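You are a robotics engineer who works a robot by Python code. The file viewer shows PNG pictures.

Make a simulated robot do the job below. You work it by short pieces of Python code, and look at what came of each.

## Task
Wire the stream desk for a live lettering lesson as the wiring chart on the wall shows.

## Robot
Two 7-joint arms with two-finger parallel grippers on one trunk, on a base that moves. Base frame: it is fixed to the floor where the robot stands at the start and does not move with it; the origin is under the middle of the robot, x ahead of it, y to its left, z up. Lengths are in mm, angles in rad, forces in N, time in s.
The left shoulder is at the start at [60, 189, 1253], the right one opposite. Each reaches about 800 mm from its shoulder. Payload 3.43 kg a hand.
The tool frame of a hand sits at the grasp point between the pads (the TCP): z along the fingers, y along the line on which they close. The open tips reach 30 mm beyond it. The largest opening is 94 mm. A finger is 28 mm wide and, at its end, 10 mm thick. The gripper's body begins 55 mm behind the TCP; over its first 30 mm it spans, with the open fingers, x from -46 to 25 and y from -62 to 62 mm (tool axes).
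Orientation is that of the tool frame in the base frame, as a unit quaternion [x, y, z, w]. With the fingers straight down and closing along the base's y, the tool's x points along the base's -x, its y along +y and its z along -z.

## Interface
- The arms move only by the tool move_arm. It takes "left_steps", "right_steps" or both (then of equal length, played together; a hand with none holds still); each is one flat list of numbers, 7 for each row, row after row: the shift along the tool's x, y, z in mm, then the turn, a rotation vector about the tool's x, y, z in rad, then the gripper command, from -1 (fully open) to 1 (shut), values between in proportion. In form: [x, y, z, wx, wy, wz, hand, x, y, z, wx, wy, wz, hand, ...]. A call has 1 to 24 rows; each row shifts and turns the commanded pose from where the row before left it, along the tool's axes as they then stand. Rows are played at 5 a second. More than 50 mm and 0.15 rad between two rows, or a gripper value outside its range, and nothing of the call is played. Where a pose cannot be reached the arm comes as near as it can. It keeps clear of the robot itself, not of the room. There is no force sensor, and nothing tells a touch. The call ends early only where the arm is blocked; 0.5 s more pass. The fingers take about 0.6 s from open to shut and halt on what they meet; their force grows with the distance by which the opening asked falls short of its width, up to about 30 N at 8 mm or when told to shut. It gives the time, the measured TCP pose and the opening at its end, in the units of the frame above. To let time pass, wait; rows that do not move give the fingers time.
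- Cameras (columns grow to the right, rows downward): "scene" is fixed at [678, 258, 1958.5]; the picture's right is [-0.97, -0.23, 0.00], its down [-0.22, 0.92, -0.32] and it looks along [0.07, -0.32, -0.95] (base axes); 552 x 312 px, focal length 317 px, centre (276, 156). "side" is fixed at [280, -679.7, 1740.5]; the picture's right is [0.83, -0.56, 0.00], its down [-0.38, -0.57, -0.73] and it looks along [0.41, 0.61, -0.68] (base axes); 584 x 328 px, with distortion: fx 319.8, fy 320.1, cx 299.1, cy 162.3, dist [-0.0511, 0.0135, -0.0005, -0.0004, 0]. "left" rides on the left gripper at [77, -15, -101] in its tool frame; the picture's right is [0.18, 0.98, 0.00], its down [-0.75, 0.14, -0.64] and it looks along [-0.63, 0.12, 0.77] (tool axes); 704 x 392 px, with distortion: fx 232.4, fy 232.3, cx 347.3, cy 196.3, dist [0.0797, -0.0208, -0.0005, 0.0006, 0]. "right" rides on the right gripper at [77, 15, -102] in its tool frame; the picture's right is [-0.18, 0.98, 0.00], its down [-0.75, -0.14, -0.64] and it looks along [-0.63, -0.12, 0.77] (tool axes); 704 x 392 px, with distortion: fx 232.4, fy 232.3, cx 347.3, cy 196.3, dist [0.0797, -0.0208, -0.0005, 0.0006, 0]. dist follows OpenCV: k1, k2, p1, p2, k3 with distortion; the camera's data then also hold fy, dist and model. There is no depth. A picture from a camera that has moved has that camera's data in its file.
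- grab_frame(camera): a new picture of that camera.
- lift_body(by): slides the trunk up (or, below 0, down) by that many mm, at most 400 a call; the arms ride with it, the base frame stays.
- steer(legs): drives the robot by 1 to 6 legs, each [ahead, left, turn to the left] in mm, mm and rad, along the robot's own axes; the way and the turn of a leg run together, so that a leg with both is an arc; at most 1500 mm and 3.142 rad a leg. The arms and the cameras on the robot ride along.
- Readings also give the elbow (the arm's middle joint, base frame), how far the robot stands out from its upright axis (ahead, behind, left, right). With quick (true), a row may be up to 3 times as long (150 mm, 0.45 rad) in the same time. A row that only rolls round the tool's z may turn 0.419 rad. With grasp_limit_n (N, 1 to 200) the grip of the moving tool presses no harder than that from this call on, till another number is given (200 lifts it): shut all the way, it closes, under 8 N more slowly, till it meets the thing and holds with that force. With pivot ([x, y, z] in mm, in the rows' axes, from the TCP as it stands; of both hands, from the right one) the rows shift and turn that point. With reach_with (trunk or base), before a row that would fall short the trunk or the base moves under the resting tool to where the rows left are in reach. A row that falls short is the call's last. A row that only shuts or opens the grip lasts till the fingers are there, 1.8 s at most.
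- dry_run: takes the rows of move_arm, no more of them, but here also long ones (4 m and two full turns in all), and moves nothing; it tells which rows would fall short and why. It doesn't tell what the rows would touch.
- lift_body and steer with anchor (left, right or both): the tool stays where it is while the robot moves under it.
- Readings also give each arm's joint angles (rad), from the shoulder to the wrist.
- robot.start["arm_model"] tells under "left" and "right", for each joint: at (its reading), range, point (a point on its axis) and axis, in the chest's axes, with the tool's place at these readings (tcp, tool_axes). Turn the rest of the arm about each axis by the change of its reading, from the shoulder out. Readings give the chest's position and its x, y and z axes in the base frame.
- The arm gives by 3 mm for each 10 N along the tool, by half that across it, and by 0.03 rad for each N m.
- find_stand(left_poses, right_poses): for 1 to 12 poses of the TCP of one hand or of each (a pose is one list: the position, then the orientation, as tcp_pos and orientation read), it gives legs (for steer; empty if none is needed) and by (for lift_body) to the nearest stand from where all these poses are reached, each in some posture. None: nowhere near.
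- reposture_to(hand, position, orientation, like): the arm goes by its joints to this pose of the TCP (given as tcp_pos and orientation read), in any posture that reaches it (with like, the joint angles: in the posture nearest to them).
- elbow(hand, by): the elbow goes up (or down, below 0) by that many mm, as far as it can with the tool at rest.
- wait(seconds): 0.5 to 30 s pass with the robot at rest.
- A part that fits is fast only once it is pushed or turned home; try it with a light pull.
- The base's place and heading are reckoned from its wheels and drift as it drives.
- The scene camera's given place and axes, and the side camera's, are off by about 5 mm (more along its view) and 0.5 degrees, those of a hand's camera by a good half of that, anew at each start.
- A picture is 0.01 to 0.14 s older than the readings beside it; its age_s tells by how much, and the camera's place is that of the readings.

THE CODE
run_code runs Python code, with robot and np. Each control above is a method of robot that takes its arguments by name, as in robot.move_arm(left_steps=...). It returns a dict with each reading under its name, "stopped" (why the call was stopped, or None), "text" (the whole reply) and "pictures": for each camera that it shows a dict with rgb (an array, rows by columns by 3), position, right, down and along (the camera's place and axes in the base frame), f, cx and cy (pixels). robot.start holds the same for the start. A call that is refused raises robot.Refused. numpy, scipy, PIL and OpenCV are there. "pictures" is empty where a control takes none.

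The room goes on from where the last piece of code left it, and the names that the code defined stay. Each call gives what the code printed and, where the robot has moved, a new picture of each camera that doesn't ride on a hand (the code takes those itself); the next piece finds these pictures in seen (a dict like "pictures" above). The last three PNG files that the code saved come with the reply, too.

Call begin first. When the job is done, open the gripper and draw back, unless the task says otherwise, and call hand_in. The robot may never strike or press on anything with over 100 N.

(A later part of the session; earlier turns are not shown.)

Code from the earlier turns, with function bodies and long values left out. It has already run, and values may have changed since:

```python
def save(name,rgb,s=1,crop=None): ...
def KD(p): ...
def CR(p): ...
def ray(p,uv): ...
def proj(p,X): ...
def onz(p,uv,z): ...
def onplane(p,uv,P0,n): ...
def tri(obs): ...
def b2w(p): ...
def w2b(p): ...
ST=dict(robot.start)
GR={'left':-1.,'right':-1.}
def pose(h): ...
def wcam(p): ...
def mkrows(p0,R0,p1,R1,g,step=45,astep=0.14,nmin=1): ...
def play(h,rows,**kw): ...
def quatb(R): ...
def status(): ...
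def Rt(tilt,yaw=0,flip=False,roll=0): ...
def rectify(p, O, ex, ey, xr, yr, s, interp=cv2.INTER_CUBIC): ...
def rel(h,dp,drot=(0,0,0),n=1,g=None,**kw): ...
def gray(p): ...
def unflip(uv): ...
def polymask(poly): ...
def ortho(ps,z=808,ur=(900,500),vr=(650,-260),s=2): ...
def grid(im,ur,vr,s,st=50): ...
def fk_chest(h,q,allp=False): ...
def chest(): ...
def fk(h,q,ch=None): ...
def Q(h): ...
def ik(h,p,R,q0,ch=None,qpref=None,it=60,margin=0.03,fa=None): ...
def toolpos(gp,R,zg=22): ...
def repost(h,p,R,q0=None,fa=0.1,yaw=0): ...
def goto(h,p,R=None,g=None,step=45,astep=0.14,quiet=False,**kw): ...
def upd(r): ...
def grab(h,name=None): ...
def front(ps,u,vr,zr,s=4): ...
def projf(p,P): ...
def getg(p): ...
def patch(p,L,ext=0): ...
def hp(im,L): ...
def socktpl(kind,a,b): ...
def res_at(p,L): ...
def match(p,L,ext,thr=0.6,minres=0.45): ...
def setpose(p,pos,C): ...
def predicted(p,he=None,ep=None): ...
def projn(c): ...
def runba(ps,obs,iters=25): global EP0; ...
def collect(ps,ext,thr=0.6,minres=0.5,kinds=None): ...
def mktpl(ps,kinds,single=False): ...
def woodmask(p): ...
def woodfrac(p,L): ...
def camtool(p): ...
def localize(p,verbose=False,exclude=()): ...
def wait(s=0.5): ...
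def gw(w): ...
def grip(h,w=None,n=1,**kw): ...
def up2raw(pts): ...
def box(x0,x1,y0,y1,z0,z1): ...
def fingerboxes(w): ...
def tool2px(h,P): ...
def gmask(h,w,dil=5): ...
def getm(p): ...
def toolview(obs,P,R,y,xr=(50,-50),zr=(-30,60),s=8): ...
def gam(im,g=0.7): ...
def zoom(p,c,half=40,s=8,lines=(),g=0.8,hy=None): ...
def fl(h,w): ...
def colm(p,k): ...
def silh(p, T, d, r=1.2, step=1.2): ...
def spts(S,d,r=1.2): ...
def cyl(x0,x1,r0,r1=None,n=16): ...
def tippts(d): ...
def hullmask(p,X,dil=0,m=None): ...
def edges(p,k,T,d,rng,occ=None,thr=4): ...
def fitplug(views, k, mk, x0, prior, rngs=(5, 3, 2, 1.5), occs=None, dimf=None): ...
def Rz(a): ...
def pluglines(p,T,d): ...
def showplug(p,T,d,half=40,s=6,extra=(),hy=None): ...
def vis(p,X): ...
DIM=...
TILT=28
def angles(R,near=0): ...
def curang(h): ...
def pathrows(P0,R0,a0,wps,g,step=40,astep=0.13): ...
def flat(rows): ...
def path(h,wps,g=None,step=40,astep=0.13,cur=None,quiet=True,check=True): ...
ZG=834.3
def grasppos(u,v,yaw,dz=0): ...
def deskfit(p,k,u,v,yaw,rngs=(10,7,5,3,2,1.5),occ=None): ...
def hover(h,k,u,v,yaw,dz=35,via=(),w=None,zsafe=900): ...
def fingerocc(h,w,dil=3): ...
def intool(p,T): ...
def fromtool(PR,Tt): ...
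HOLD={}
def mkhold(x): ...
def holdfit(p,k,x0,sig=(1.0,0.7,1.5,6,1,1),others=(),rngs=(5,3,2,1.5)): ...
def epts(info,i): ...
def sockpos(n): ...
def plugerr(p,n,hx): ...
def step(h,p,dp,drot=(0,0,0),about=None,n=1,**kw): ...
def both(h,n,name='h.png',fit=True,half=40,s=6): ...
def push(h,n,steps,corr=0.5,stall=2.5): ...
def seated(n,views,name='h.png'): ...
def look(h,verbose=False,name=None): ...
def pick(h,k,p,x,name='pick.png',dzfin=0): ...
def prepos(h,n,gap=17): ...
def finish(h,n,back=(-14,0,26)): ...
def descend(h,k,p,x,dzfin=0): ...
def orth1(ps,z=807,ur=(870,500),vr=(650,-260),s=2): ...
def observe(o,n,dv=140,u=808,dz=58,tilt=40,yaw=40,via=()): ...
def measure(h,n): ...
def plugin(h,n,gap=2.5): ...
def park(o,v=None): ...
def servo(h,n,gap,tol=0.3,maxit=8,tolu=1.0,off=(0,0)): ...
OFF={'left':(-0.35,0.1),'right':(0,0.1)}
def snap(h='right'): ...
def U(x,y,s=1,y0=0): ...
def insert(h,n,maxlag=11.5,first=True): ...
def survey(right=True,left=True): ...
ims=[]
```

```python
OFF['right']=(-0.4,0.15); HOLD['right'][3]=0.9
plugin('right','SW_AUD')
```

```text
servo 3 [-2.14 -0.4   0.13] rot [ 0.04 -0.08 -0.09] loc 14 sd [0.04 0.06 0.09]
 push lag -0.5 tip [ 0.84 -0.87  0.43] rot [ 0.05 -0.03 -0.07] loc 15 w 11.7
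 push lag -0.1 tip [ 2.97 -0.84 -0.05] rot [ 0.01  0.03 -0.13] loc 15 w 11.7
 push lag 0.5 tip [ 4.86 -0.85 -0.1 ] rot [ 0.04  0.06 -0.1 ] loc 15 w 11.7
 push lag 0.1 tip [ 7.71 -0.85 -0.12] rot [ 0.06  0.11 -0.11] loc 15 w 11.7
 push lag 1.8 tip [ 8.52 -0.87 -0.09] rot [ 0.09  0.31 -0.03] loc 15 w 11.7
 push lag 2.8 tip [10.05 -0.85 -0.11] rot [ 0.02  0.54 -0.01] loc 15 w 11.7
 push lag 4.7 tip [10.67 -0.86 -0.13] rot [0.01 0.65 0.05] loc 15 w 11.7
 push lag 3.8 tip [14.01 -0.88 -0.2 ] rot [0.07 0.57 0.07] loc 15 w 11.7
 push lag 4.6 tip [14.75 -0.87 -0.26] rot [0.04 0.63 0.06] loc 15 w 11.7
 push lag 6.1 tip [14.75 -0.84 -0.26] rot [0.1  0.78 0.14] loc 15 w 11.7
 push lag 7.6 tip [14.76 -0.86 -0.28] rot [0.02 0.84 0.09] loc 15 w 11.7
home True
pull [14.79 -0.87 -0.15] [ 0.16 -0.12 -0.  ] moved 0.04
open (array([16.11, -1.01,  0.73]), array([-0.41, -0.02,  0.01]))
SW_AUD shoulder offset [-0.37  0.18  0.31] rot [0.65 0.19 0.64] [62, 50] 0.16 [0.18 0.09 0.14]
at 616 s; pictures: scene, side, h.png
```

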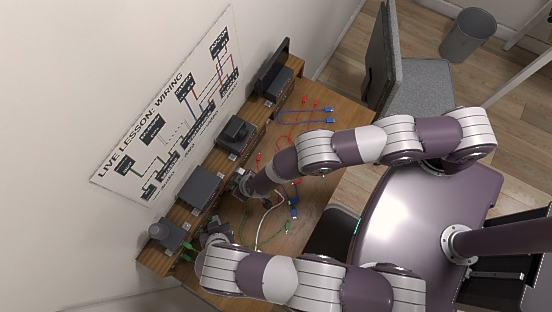

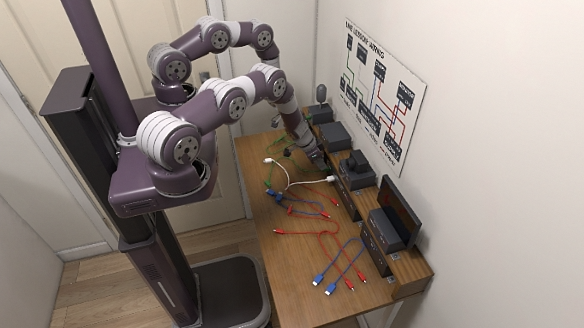

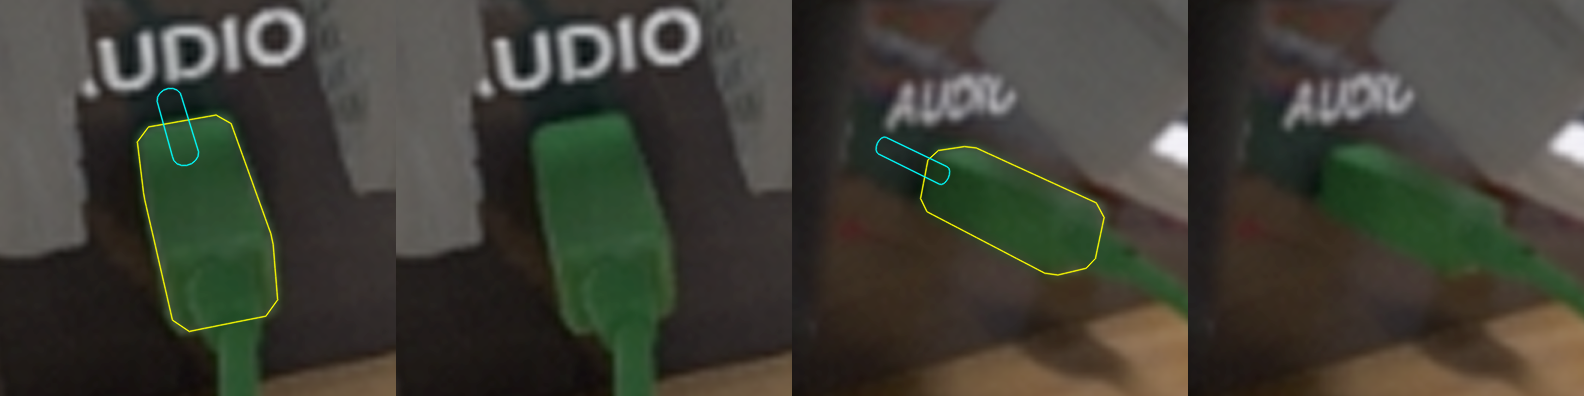

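```python
YC={'left':0.3,'right':0.85}; OFF={'left':(0,0.05),'right':(0,0.0)}
def measure(h,n):
    HOLD[h][1]=YC[h]
    hx,a,b=both(h,n); print(len(a.get('ob')),np.sqrt(np.diag(a['cov']))[:3],np.sqrt(np.diag(b['cov']))[:3])
    save('r.png',np.hstack([a['rgb'][::-1,::-1],b['rgb'][::-1,::-1]]),1.2)
    HOLD[h]=hx*[1,0,1,0.6,0,0]; HOLD[h][1]=YC[h]; return a,b
P=pose('right')[0]; path('right',[(P+[-30,-20,70],(TILT,0)),([700,60,980],(TILT,0)),([640,100,960],(TILT,75))],g=-1.)
P=pose('left')[0]; path('left',[(P+[-30,0,70],(40,-40)),([640,470,980],(TILT,-75))],g=-1.); wait()
SV=[look('left'),look('right')]
save('o.png',orth1(SV,vr=(500,0),s=3))
```

```text
at 623 s; pictures: scene, side, o.png
```

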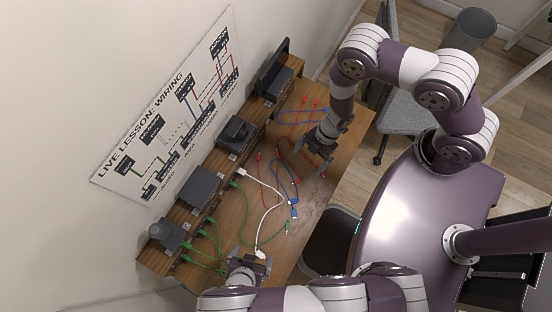

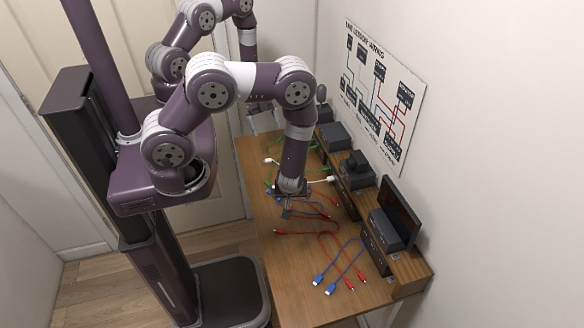

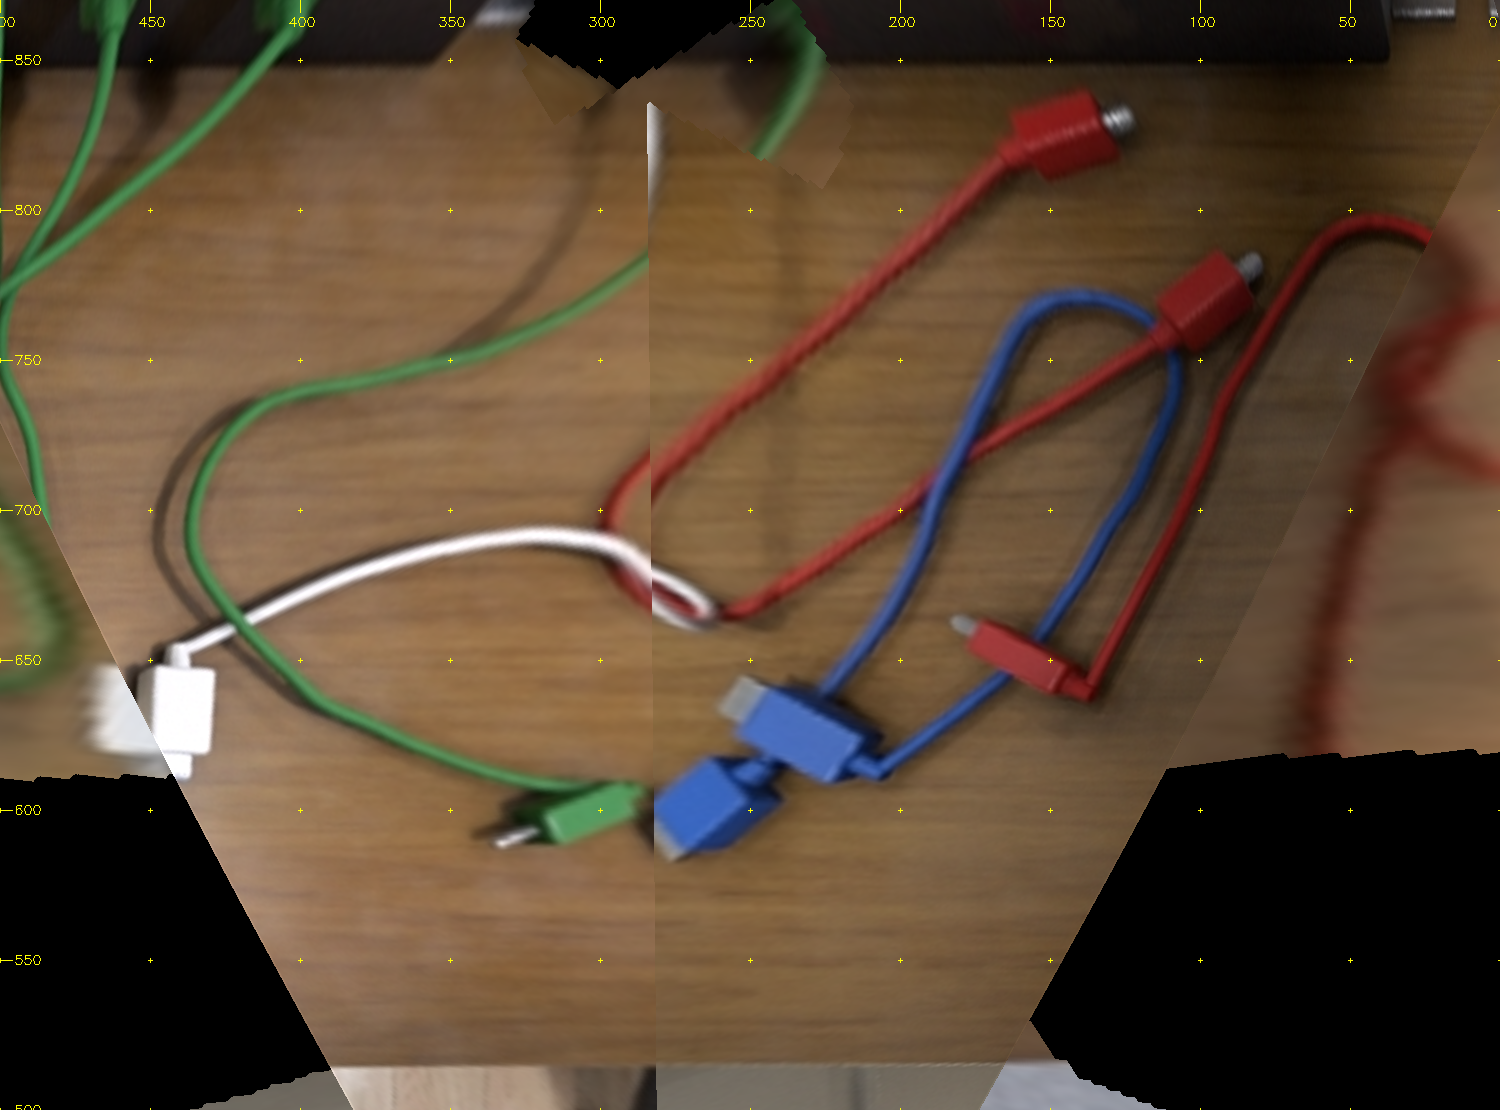

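```python
def overcable(h,u,v,yaw,w=26,via=(),dz=30,zsafe=900):
    P=pose(h)[0];a=curang(h);G=np.array([u,v,ZG+dz])-Rz(yaw)[:,0]*2.5
    wps=([([P[0],P[1],zsafe],a)] if P[2]<zsafe-5 else [])+list(via)+[([G[0],G[1],zsafe],(TILT,yaw)),(G,(TILT,yaw))]
    path(h,wps,g=gw(w),quiet=False); wait(); p=look(h)
    F=[np.array([u,v,805])+Rz(yaw)@np.array([[-10,s*w/2,0],[15,s*w/2,0],[15,s*(w/2+10),0],[-10,s*(w/2+10),0],[-10,s*w/2,0]]).T.T.T for s in ()]
    ln=[(projf(p,np.array([u,v,805])+np.array([[-8,s*w/2,0],[12,s*w/2,0],[12,s*(w/2+10),0],[-8,s*(w/2+10),0],[-8,s*w/2,0]])@Rz(yaw).T),(255,255,0)) for s in(1,-1)]
    save('h.png',zoom(p,projf(p,np.array([[u,v,805.]]))[0],160,4,ln,hy=100)); return p
def pinch(h,p,u,v,yaw):
    G=np.array([u,v,ZG-2.2])-Rz(yaw)[:,0]*2.5
    path(h,[(G+[0,0,8],(TILT,yaw))],cur=camtool(p),step=12,check=False); wait(); p=look(h)
    path(h,[(G,(TILT,yaw))],cur=camtool(p),step=4,check=False); wait()
    w=grip(h); wait(); print('pinched',ST[h+'_grip_width']); return ST[h+'_grip_width']
p=overcable('left',620,360,-108)
```

```text
left [620.59 363.95 867.4 ] [  27.83 -108.19   -0.34] w 26.4 q [ 0.22  1.26  0.42  1.58 -1.91 -0.43 -0.23] t 624.3
at 625 s; pictures: scene, side, h.png
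```

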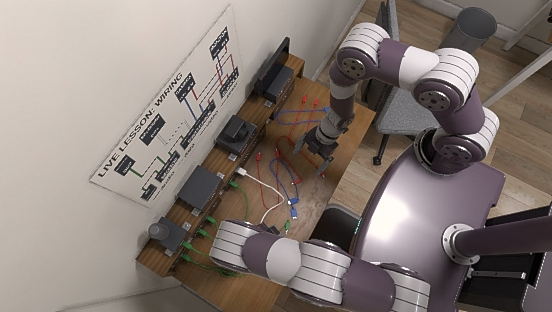

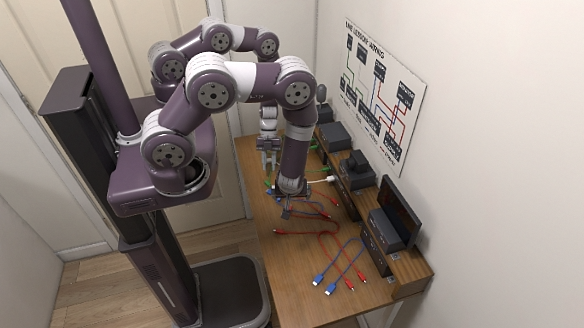

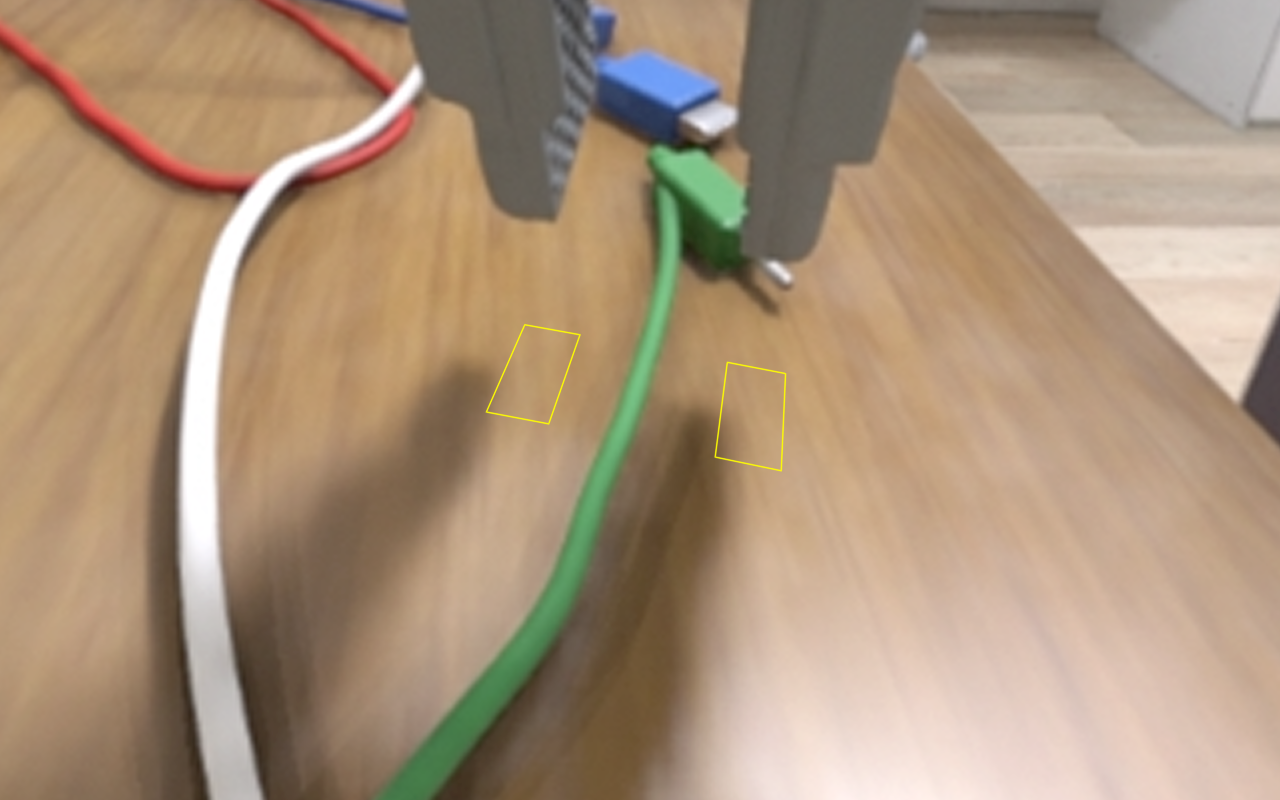

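```python
w=pinch('left',p,620,360,-108)
P=pose('left')[0]
path('left',[(P+[0,0,6],(TILT,-108)),(P+[15,25,6],(TILT,-115)),([610,430,840],(TILT,-105)),([590,460,840],(TILT,-90))],step=8); wait()
a=look('left'); save('l.png',a['rgb'][::-1,::-1][130:],2)
```

```text
pinched 2.7
at 633 s; pictures: scene, side, l.png
```

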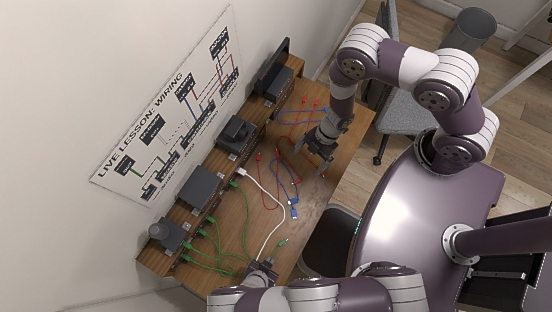

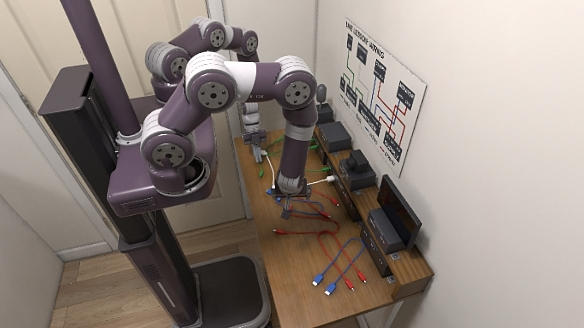

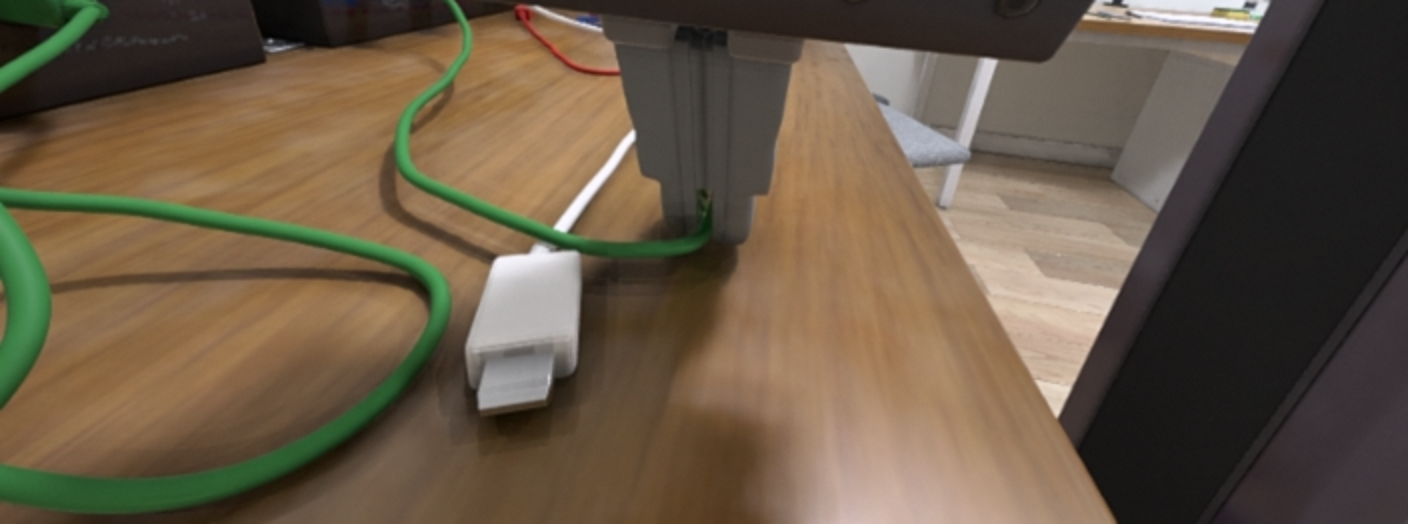

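```python
P=pose('left')[0]; path('left',[(P+[0,0,-4],(TILT,-90))],check=False); grip('left',30); wait()
path('left',[(P+[0,0,60],(TILT,-90))],step=15); wait()
SV=[look('left')]; save('o.png',orth1(SV,ur=(720,500),vr=(520,200),s=4))
```

```text
at 637 s; pictures: scene, side, o.png
```

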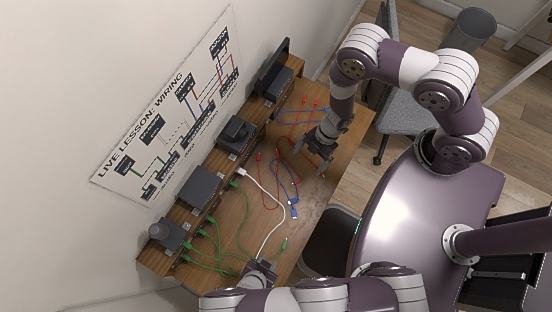

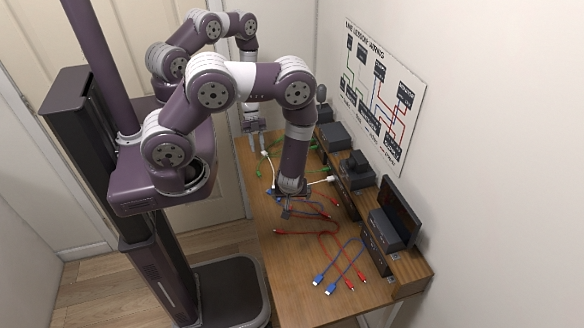

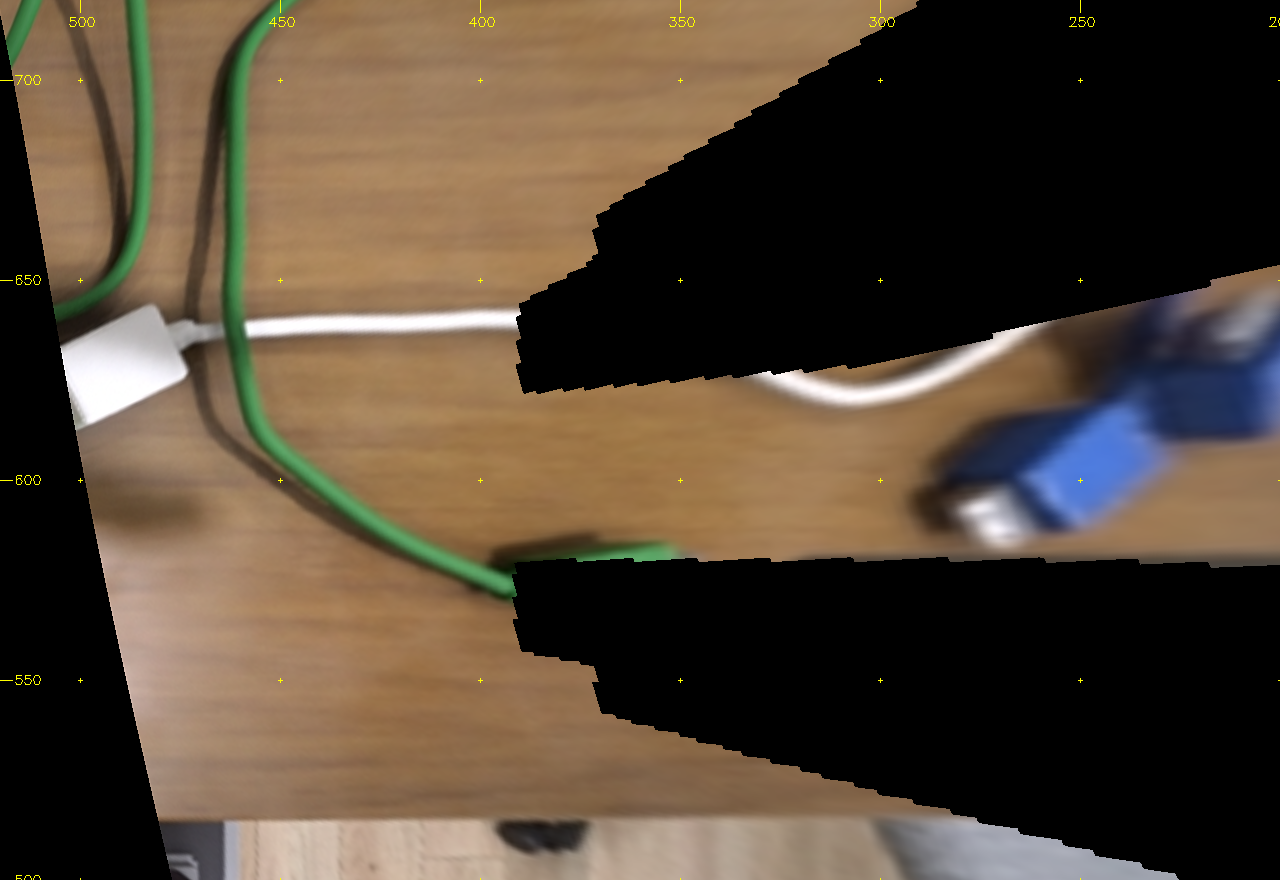

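```python
p,x=hover('left','a',578,357,-82)
```

```text
left [575.09 384.71 867.7 ] [ 28.09 -81.86   0.06] w 29.7 q [ 0.41  1.06  0.84  1.55 -1.26 -0.49 -0.66] t 637.9
desk fit [577.97 361.01 -80.49 808.65] [74] 0.14 [0.09 0.23 0.27 0.15]
at 638 s; pictures: scene, side, h.png
```

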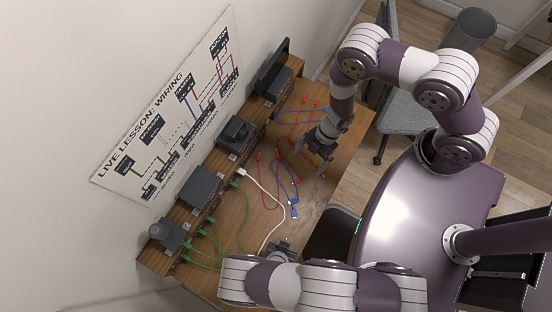

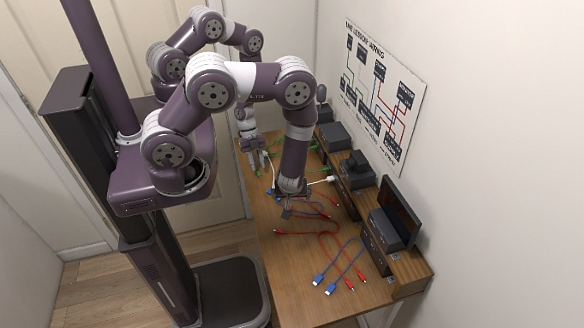

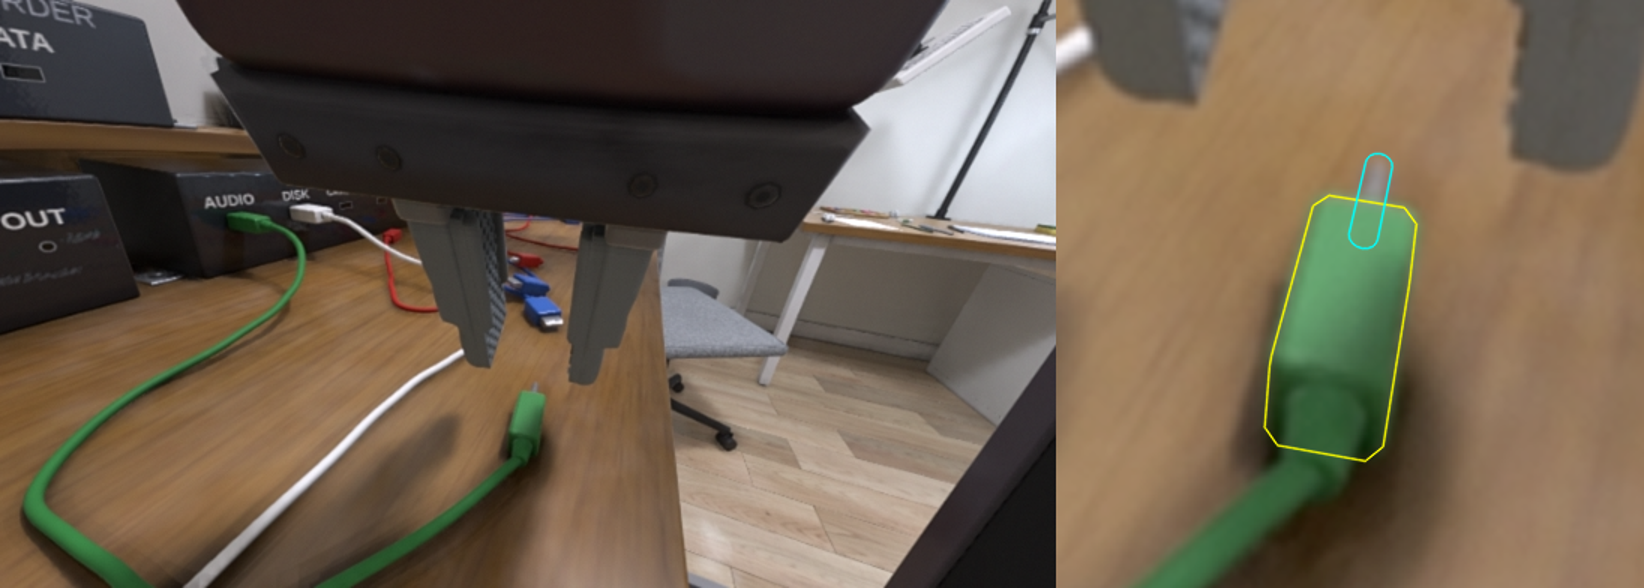

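```python
pick('left','a',p,x)
P=pose('left')[0]; HOLD['left'][1]=YC['left']
path('left',[(P+[0,0,45],(TILT,-80)),([680,370,920],(TILT,-50)),([755,381,895],(TILT,-5)),(prepos('left','MX_OUT'),(TILT,0))],step=15,astep=0.1,quiet=False)
observe('right','MX_OUT',dz=62,via=[([700,150,980],(38,55))])
a,b=measure('left','MX_OUT')
```

```text
desk fit [577.91 361.69 -80.25 808.63] [67] 0.13 [0.1  0.28 0.28 0.14]
to go (along, left, up) [ 1.31 -0.23 -6.39]
reading vs touch 0.0
desk fit [578.71 360.73 -80.09 808.62] [65] 0.18 [0.11 0.32 0.29 0.14]
left over [0.65 0.28 1.  ] yaw 0.1
STOPPED: stopped in row 1 (left hand): the arm was blocked; the commanded pose is now the measured one
closed 19.6 hold [ 29.51   0.   -24.85  -0.31   0.     0.  ]
Traceback (most recent call last):
  File "code80", line 2, in <module>
    pick('left','a',p,x)
    ~~~~^^^^^^^^^^^^^^^^
  File "code40", line 9, in pick
    if abs(ST[h+'_grip_width']-DIM[k]['W']+0.5)>1.2: raise RuntimeError('odd width')
                                                     ^^^^^^^^^^^^^^^^^^^^^^^^^^^^^^^
RuntimeError: odd width
at 643 s; pictures: scene, side, pick.png
```

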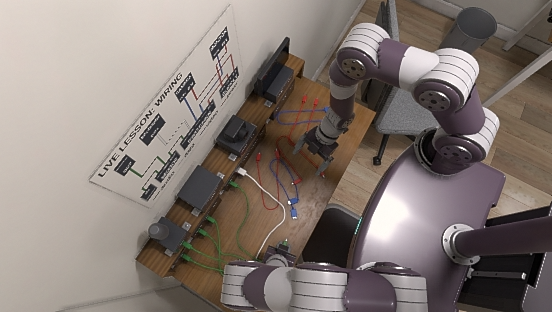

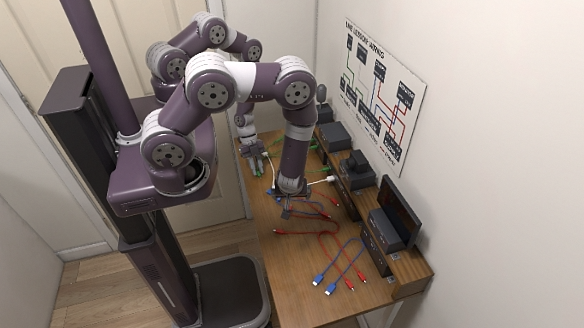

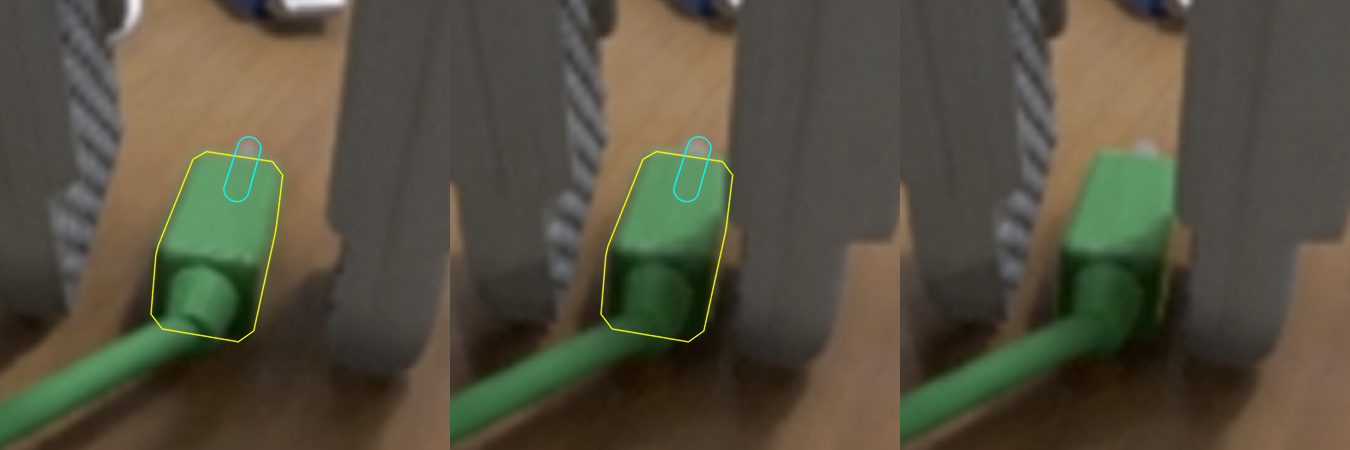

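```python
print(ST['left_grip_width'],pose('left')[0])
GR['left']=gw(19.6); rel('left',[0,0,1.2]); wait(); print(pose('left')[0])
print(grip('left')); wait(); print(ST['left_grip_width'],pose('left')[0])
p2=look('left'); HOLD['left'][2]-=0.5; T2=fromtool(camtool(p2),mkhold(HOLD['left']))
save('pick.png',np.hstack([showplug(p2,T2,DIM['a'],45,5),zoom(p2,projf(p2,(T2[0]-T2[1][:,0]*10)[None])[0],45,5)]))
```

```text
19.6 [571.79 389.66 833.4 ]
[572.08 389.75 833.9 ]
11.8
11.8 [572.11 389.65 834.1 ]
at 645 s; pictures: scene, side, pick.png
```

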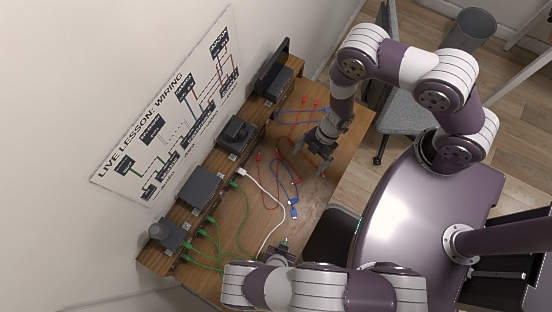

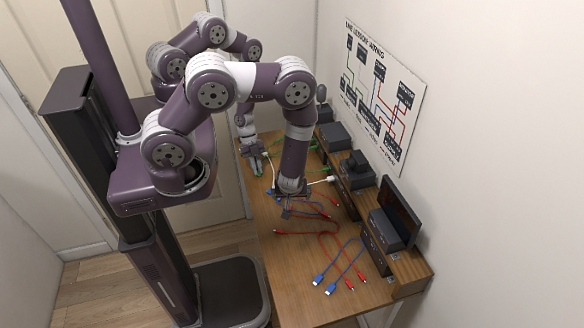

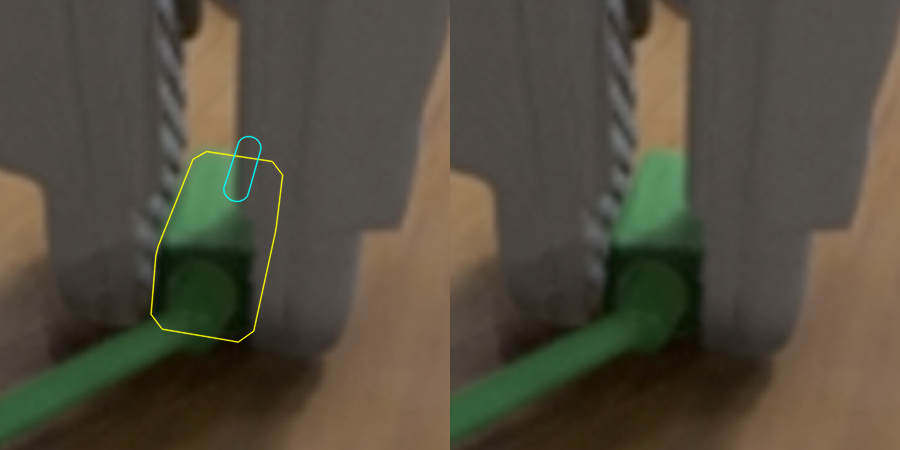

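```python
def pick(h,k,p,x,name='pick.png'):
    p,x,T=descend(h,k,p,x)
    im1=showplug(p,T,DIM[k],45,5)
    rel(h,[0,0,1.6])
    for i in range(3):
        w=grip(h); wait()
        if not ST.get('stopped') and ST[h+'_grip_width']<DIM[k]['W']+0.8: break
        rel(h,[0,0,0.8])
    p2=look(h); tt=intool(p,T); x0=np.r_[Rt(TILT)@tt[0],0,0,0];x0[1]=YC[h]; x0[2]-=0.3
    HOLD[h]=x0; T2=fromtool(camtool(p2),mkhold(x0)); print('closed',ST[h+'_grip_width'],'hold',x0)
    if name: save(name,np.hstack([im1,showplug(p2,T2,DIM[k],45,5),zoom(p2,projf(p2,(T2[0]-T2[1][:,0]*10)[None])[0],45,5)]))
    if not -1.9<ST[h+'_grip_width']-DIM[k]['W']<0.8: raise RuntimeError('odd width')
P=pose('left')[0]; HOLD['left'][1]=YC['left']
path('left',[(P+[0,0,45],(TILT,-80)),([680,370,920],(TILT,-50)),([755,381,895],(TILT,-5)),(prepos('left','MX_OUT'),(TILT,0))],step=15,astep=0.1,quiet=False)
observe('right','MX_OUT',dz=62,via=[([700,150,980],(38,55))])
a,b=measure('left','MX_OUT')
```

```text
left [791.64 380.61 869.2 ] [28.1 -0.   0. ] w 11.8 q [-0.02  1.14  0.68  1.26  0.01 -0.43 -0.  ] t 649.4
right [808.41 242.23 904.6 ] [39.73 40.02  0.05] w 0.1 q [-0.39  1.19  0.56  1.2  -0.39 -0.52  0.11] t 651.6
hold fit [ 31.91   0.18 -26.19  -1.44   0.09   0.12] [8, 19] 0.16 [0.23 0.24 0.17 0.76 0.5  0.49]
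tip err (array([-14.94,  -0.1 ,  -0.67]), array([ 0.09,  1.11, -0.33])) loc 8 11
8 [0.1  0.08 0.26] [0.06 0.05 0.12]
at 652 s; pictures: scene, side, h.png, r.png
```

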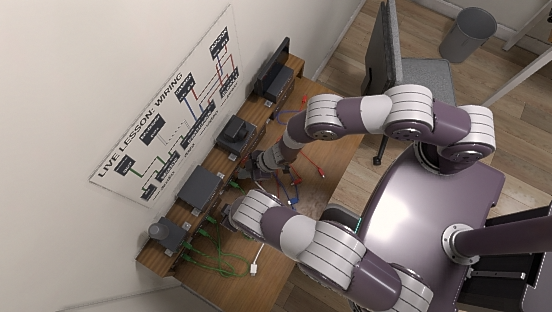

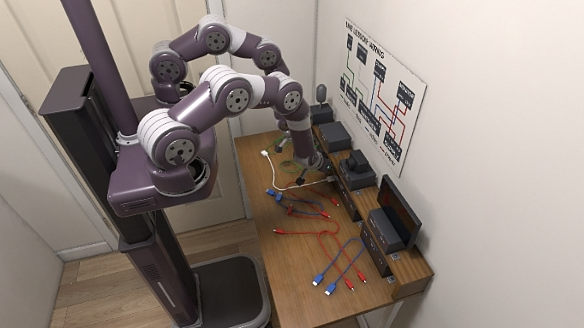

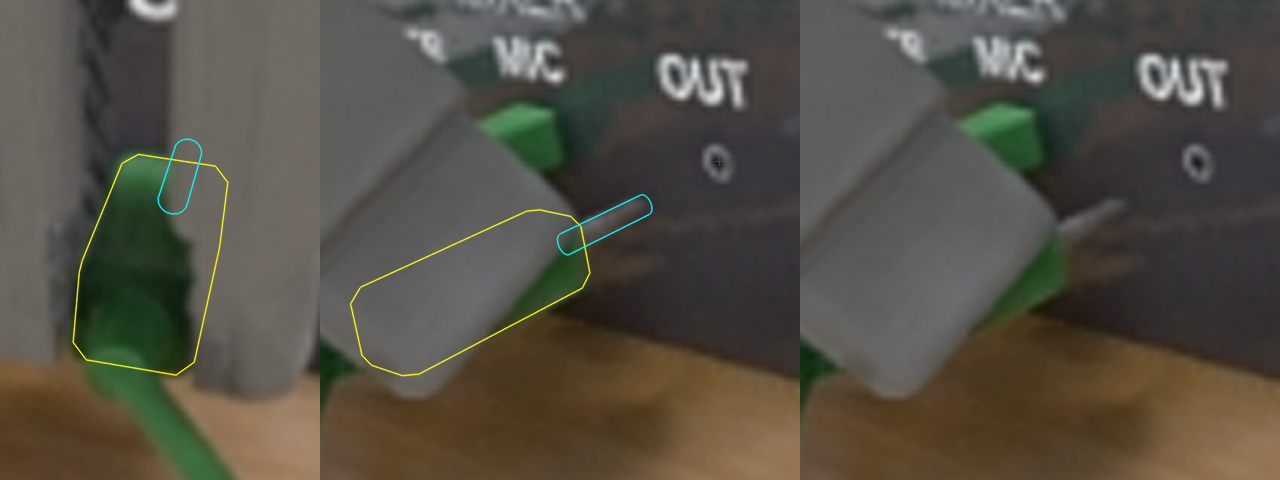

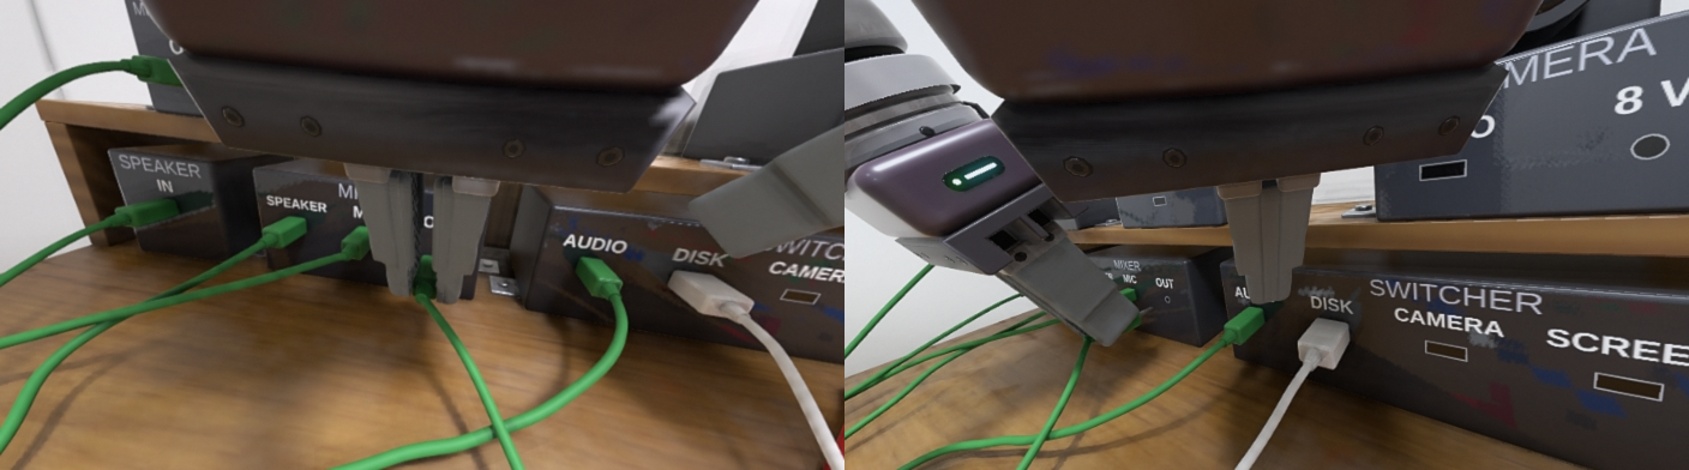

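```python
HOLD['left'][[0,2,3]]=[31.5,-25.85,-0.4]
plugin('left','MX_OUT')
```

```text
servo 10 [-2.23  0.    0.64] rot [-0.07  0.22  0.09] loc 6 sd [0.11 0.1  0.27]
 push lag 0.2 tip [0.09 0.12 0.53] rot [-0.07  0.17  0.08] loc 6 w 11.9
 push lag 0.4 tip [ 2.41 -0.19  0.61] rot [-0.02  0.19  0.17] loc 6 w 11.9
 push lag 1.4 tip [ 3.91 -0.23  0.56] rot [0.   0.2  0.27] loc 6 w 11.9
 push lag 1.1 tip [ 6.66 -0.22  0.59] rot [-0.02  0.25  0.17] loc 6 w 11.9
 push lag 2.8 tip [ 7.5  -0.21  0.58] rot [-0.03  0.54  0.14] loc 6 w 11.9
 push lag 4.7 tip [ 8.08 -0.2   0.55] rot [-0.06  0.65  0.06] loc 6 w 11.9
 push lag 6.2 tip [ 9.11 -0.21  0.55] rot [-0.07  0.86  0.04] loc 6 w 11.9
 push lag 4.6 tip [13.16 -0.19  0.49] rot [-0.07  0.68  0.04] loc 6 w 11.9
 push lag 5.9 tip [13.41 -0.17  0.48] rot [-0.09  0.71 -0.02] loc 6 w 11.9
 push lag 7.3 tip [13.44 -0.16  0.46] rot [-0.06  0.69  0.02] loc 6 w 11.9
home True
pull [13.44 -0.18  0.57] [-0.04 -0.25  0.11] moved 0.0
open (array([14.67, -0.69, -1.47]), array([-0.04, -0.07,  0.19]))
MX_OUT shoulder offset [-0.39 -0.41  0.4 ] rot [-1.31 -0.46 -1.24] [63, 56] 0.16 [0.17 0.09 0.12]
at 676 s; pictures: scene, side, h.png
```

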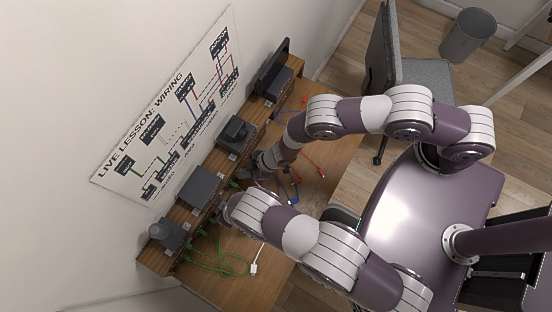

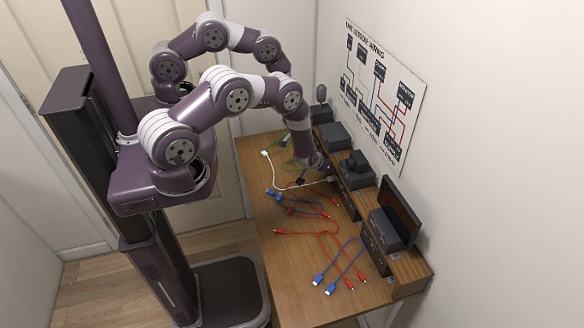

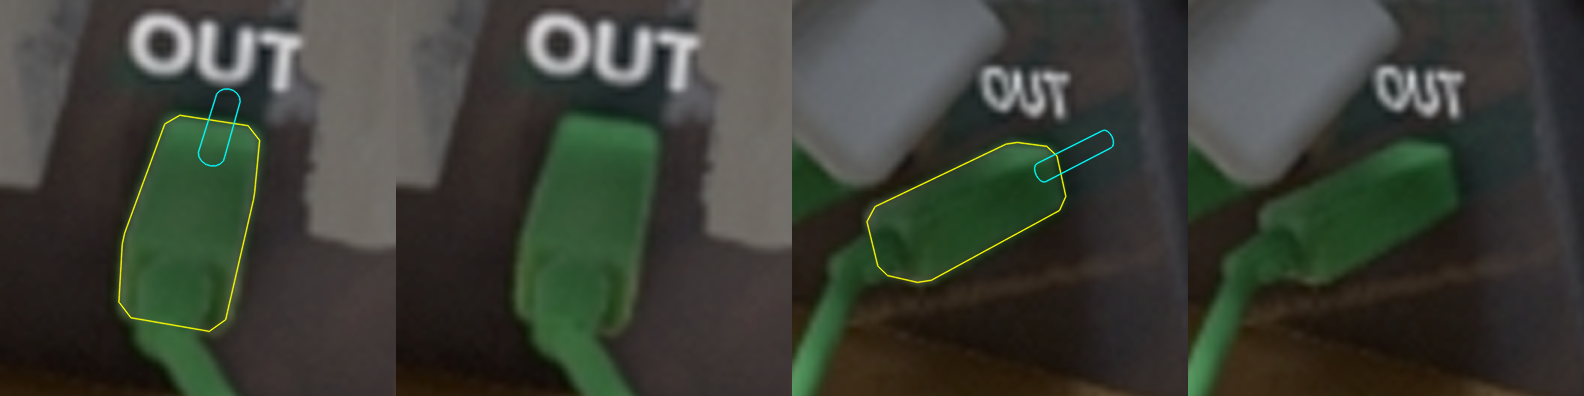

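```python
def measure(h,n):
    HOLD[h][1]=YC[h]
    hx,a,b=both(h,n); print(len(a.get('ob')),np.sqrt(np.diag(a['cov']))[:3],np.sqrt(np.diag(b['cov']))[:3])
    save('r.png',np.hstack([a['rgb'][::-1,::-1],b['rgb'][::-1,::-1]]),1.2)
    HOLD[h]=hx*[1,0,1,1,0,0]; HOLD[h][1]=YC[h]; return a,b
park('right',v=40)
path('left',[([760,385,950],(TILT,0)),([660,420,950],(TILT,100))],g=-1.); wait()
SV=[look('left')]; save('o.png',orth1(SV,ur=(800,500),vr=(640,280),s=3.5))
```

```text
at 683 s; pictures: scene, side, o.png
```

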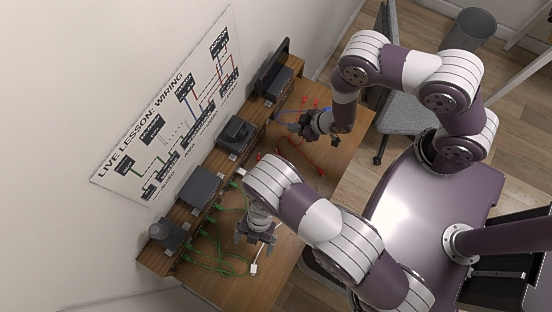

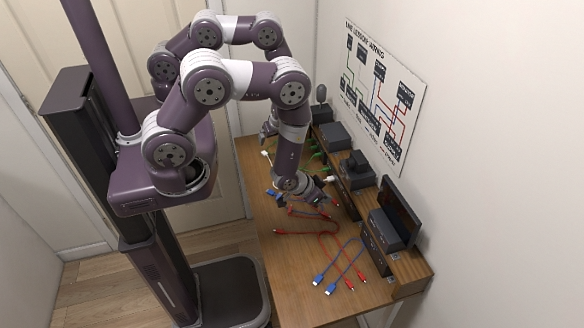

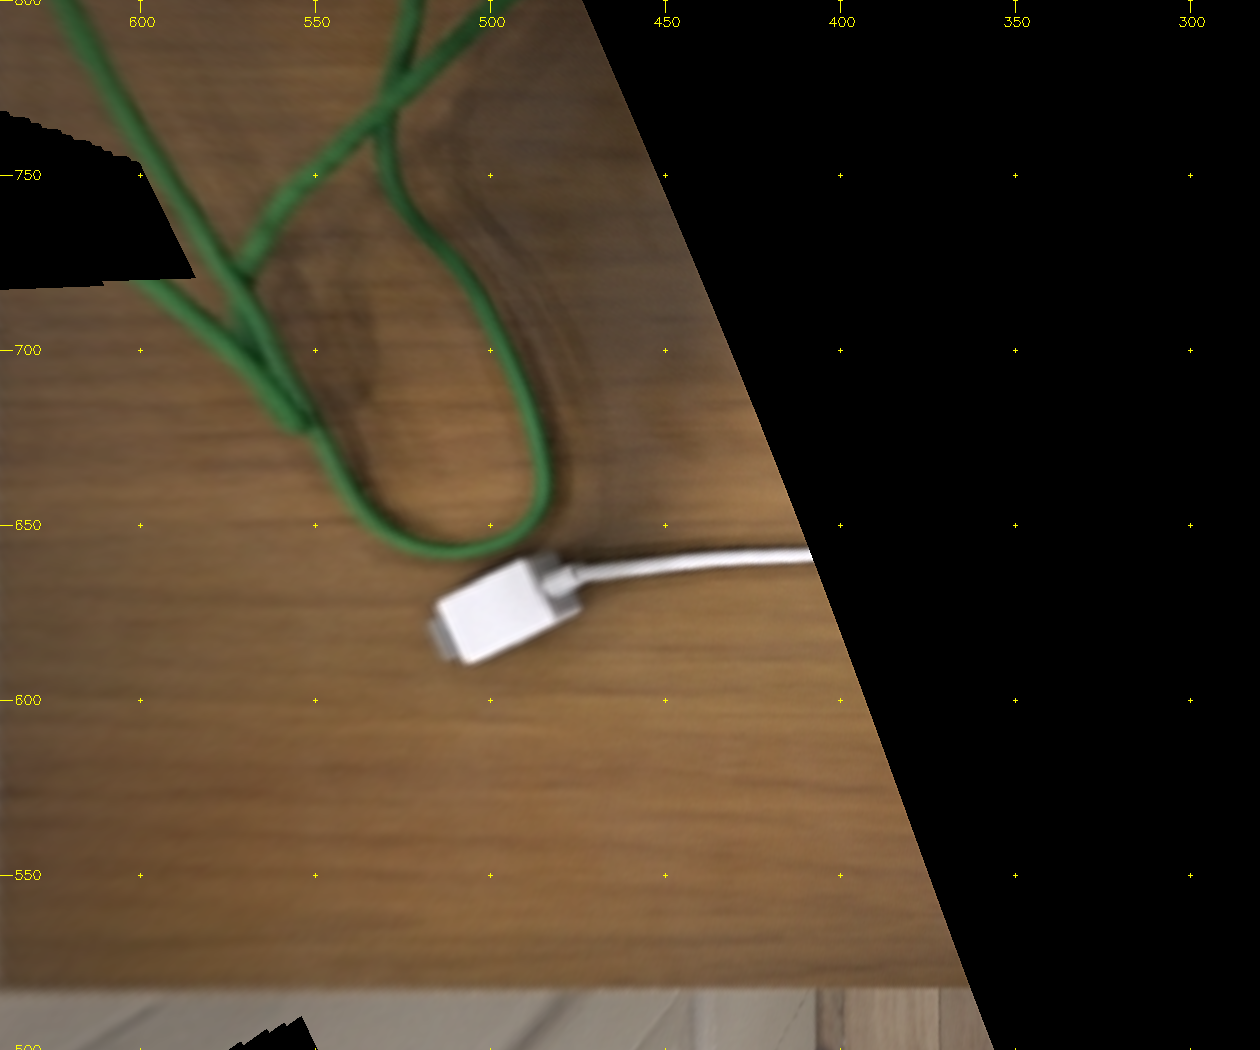

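```python
p=overcable('left',640,430,93)
w=pinch('left',p,640,430,93)
P=pose('left')[0]
path('left',[(P+[0,0,4],(TILT,93)),(P+[-25,-45,4],(TILT,85))],step=8); wait()
def letgo(h,w=30,up=60):
    rel(h,[0,0,-2]); grip(h,w); wait(); P=pose(h)[0]; path(h,[(P+[0,0,up],curang(h))],step=15); wait()
letgo('left',60,up=70)
SV=[look('left')]; save('o.png',orth1(SV,ur=(720,540),vr=(560,340),s=4))
```

```text
left [636.92 427.97 866.5 ] [27.85 92.73  0.21] w 25.9 q [-0.18  1.18  0.59  1.49  1.57 -0.47  0.26] t 684.3
pinched 2.6
at 695 s; pictures: scene, side, h.png, o.png
```

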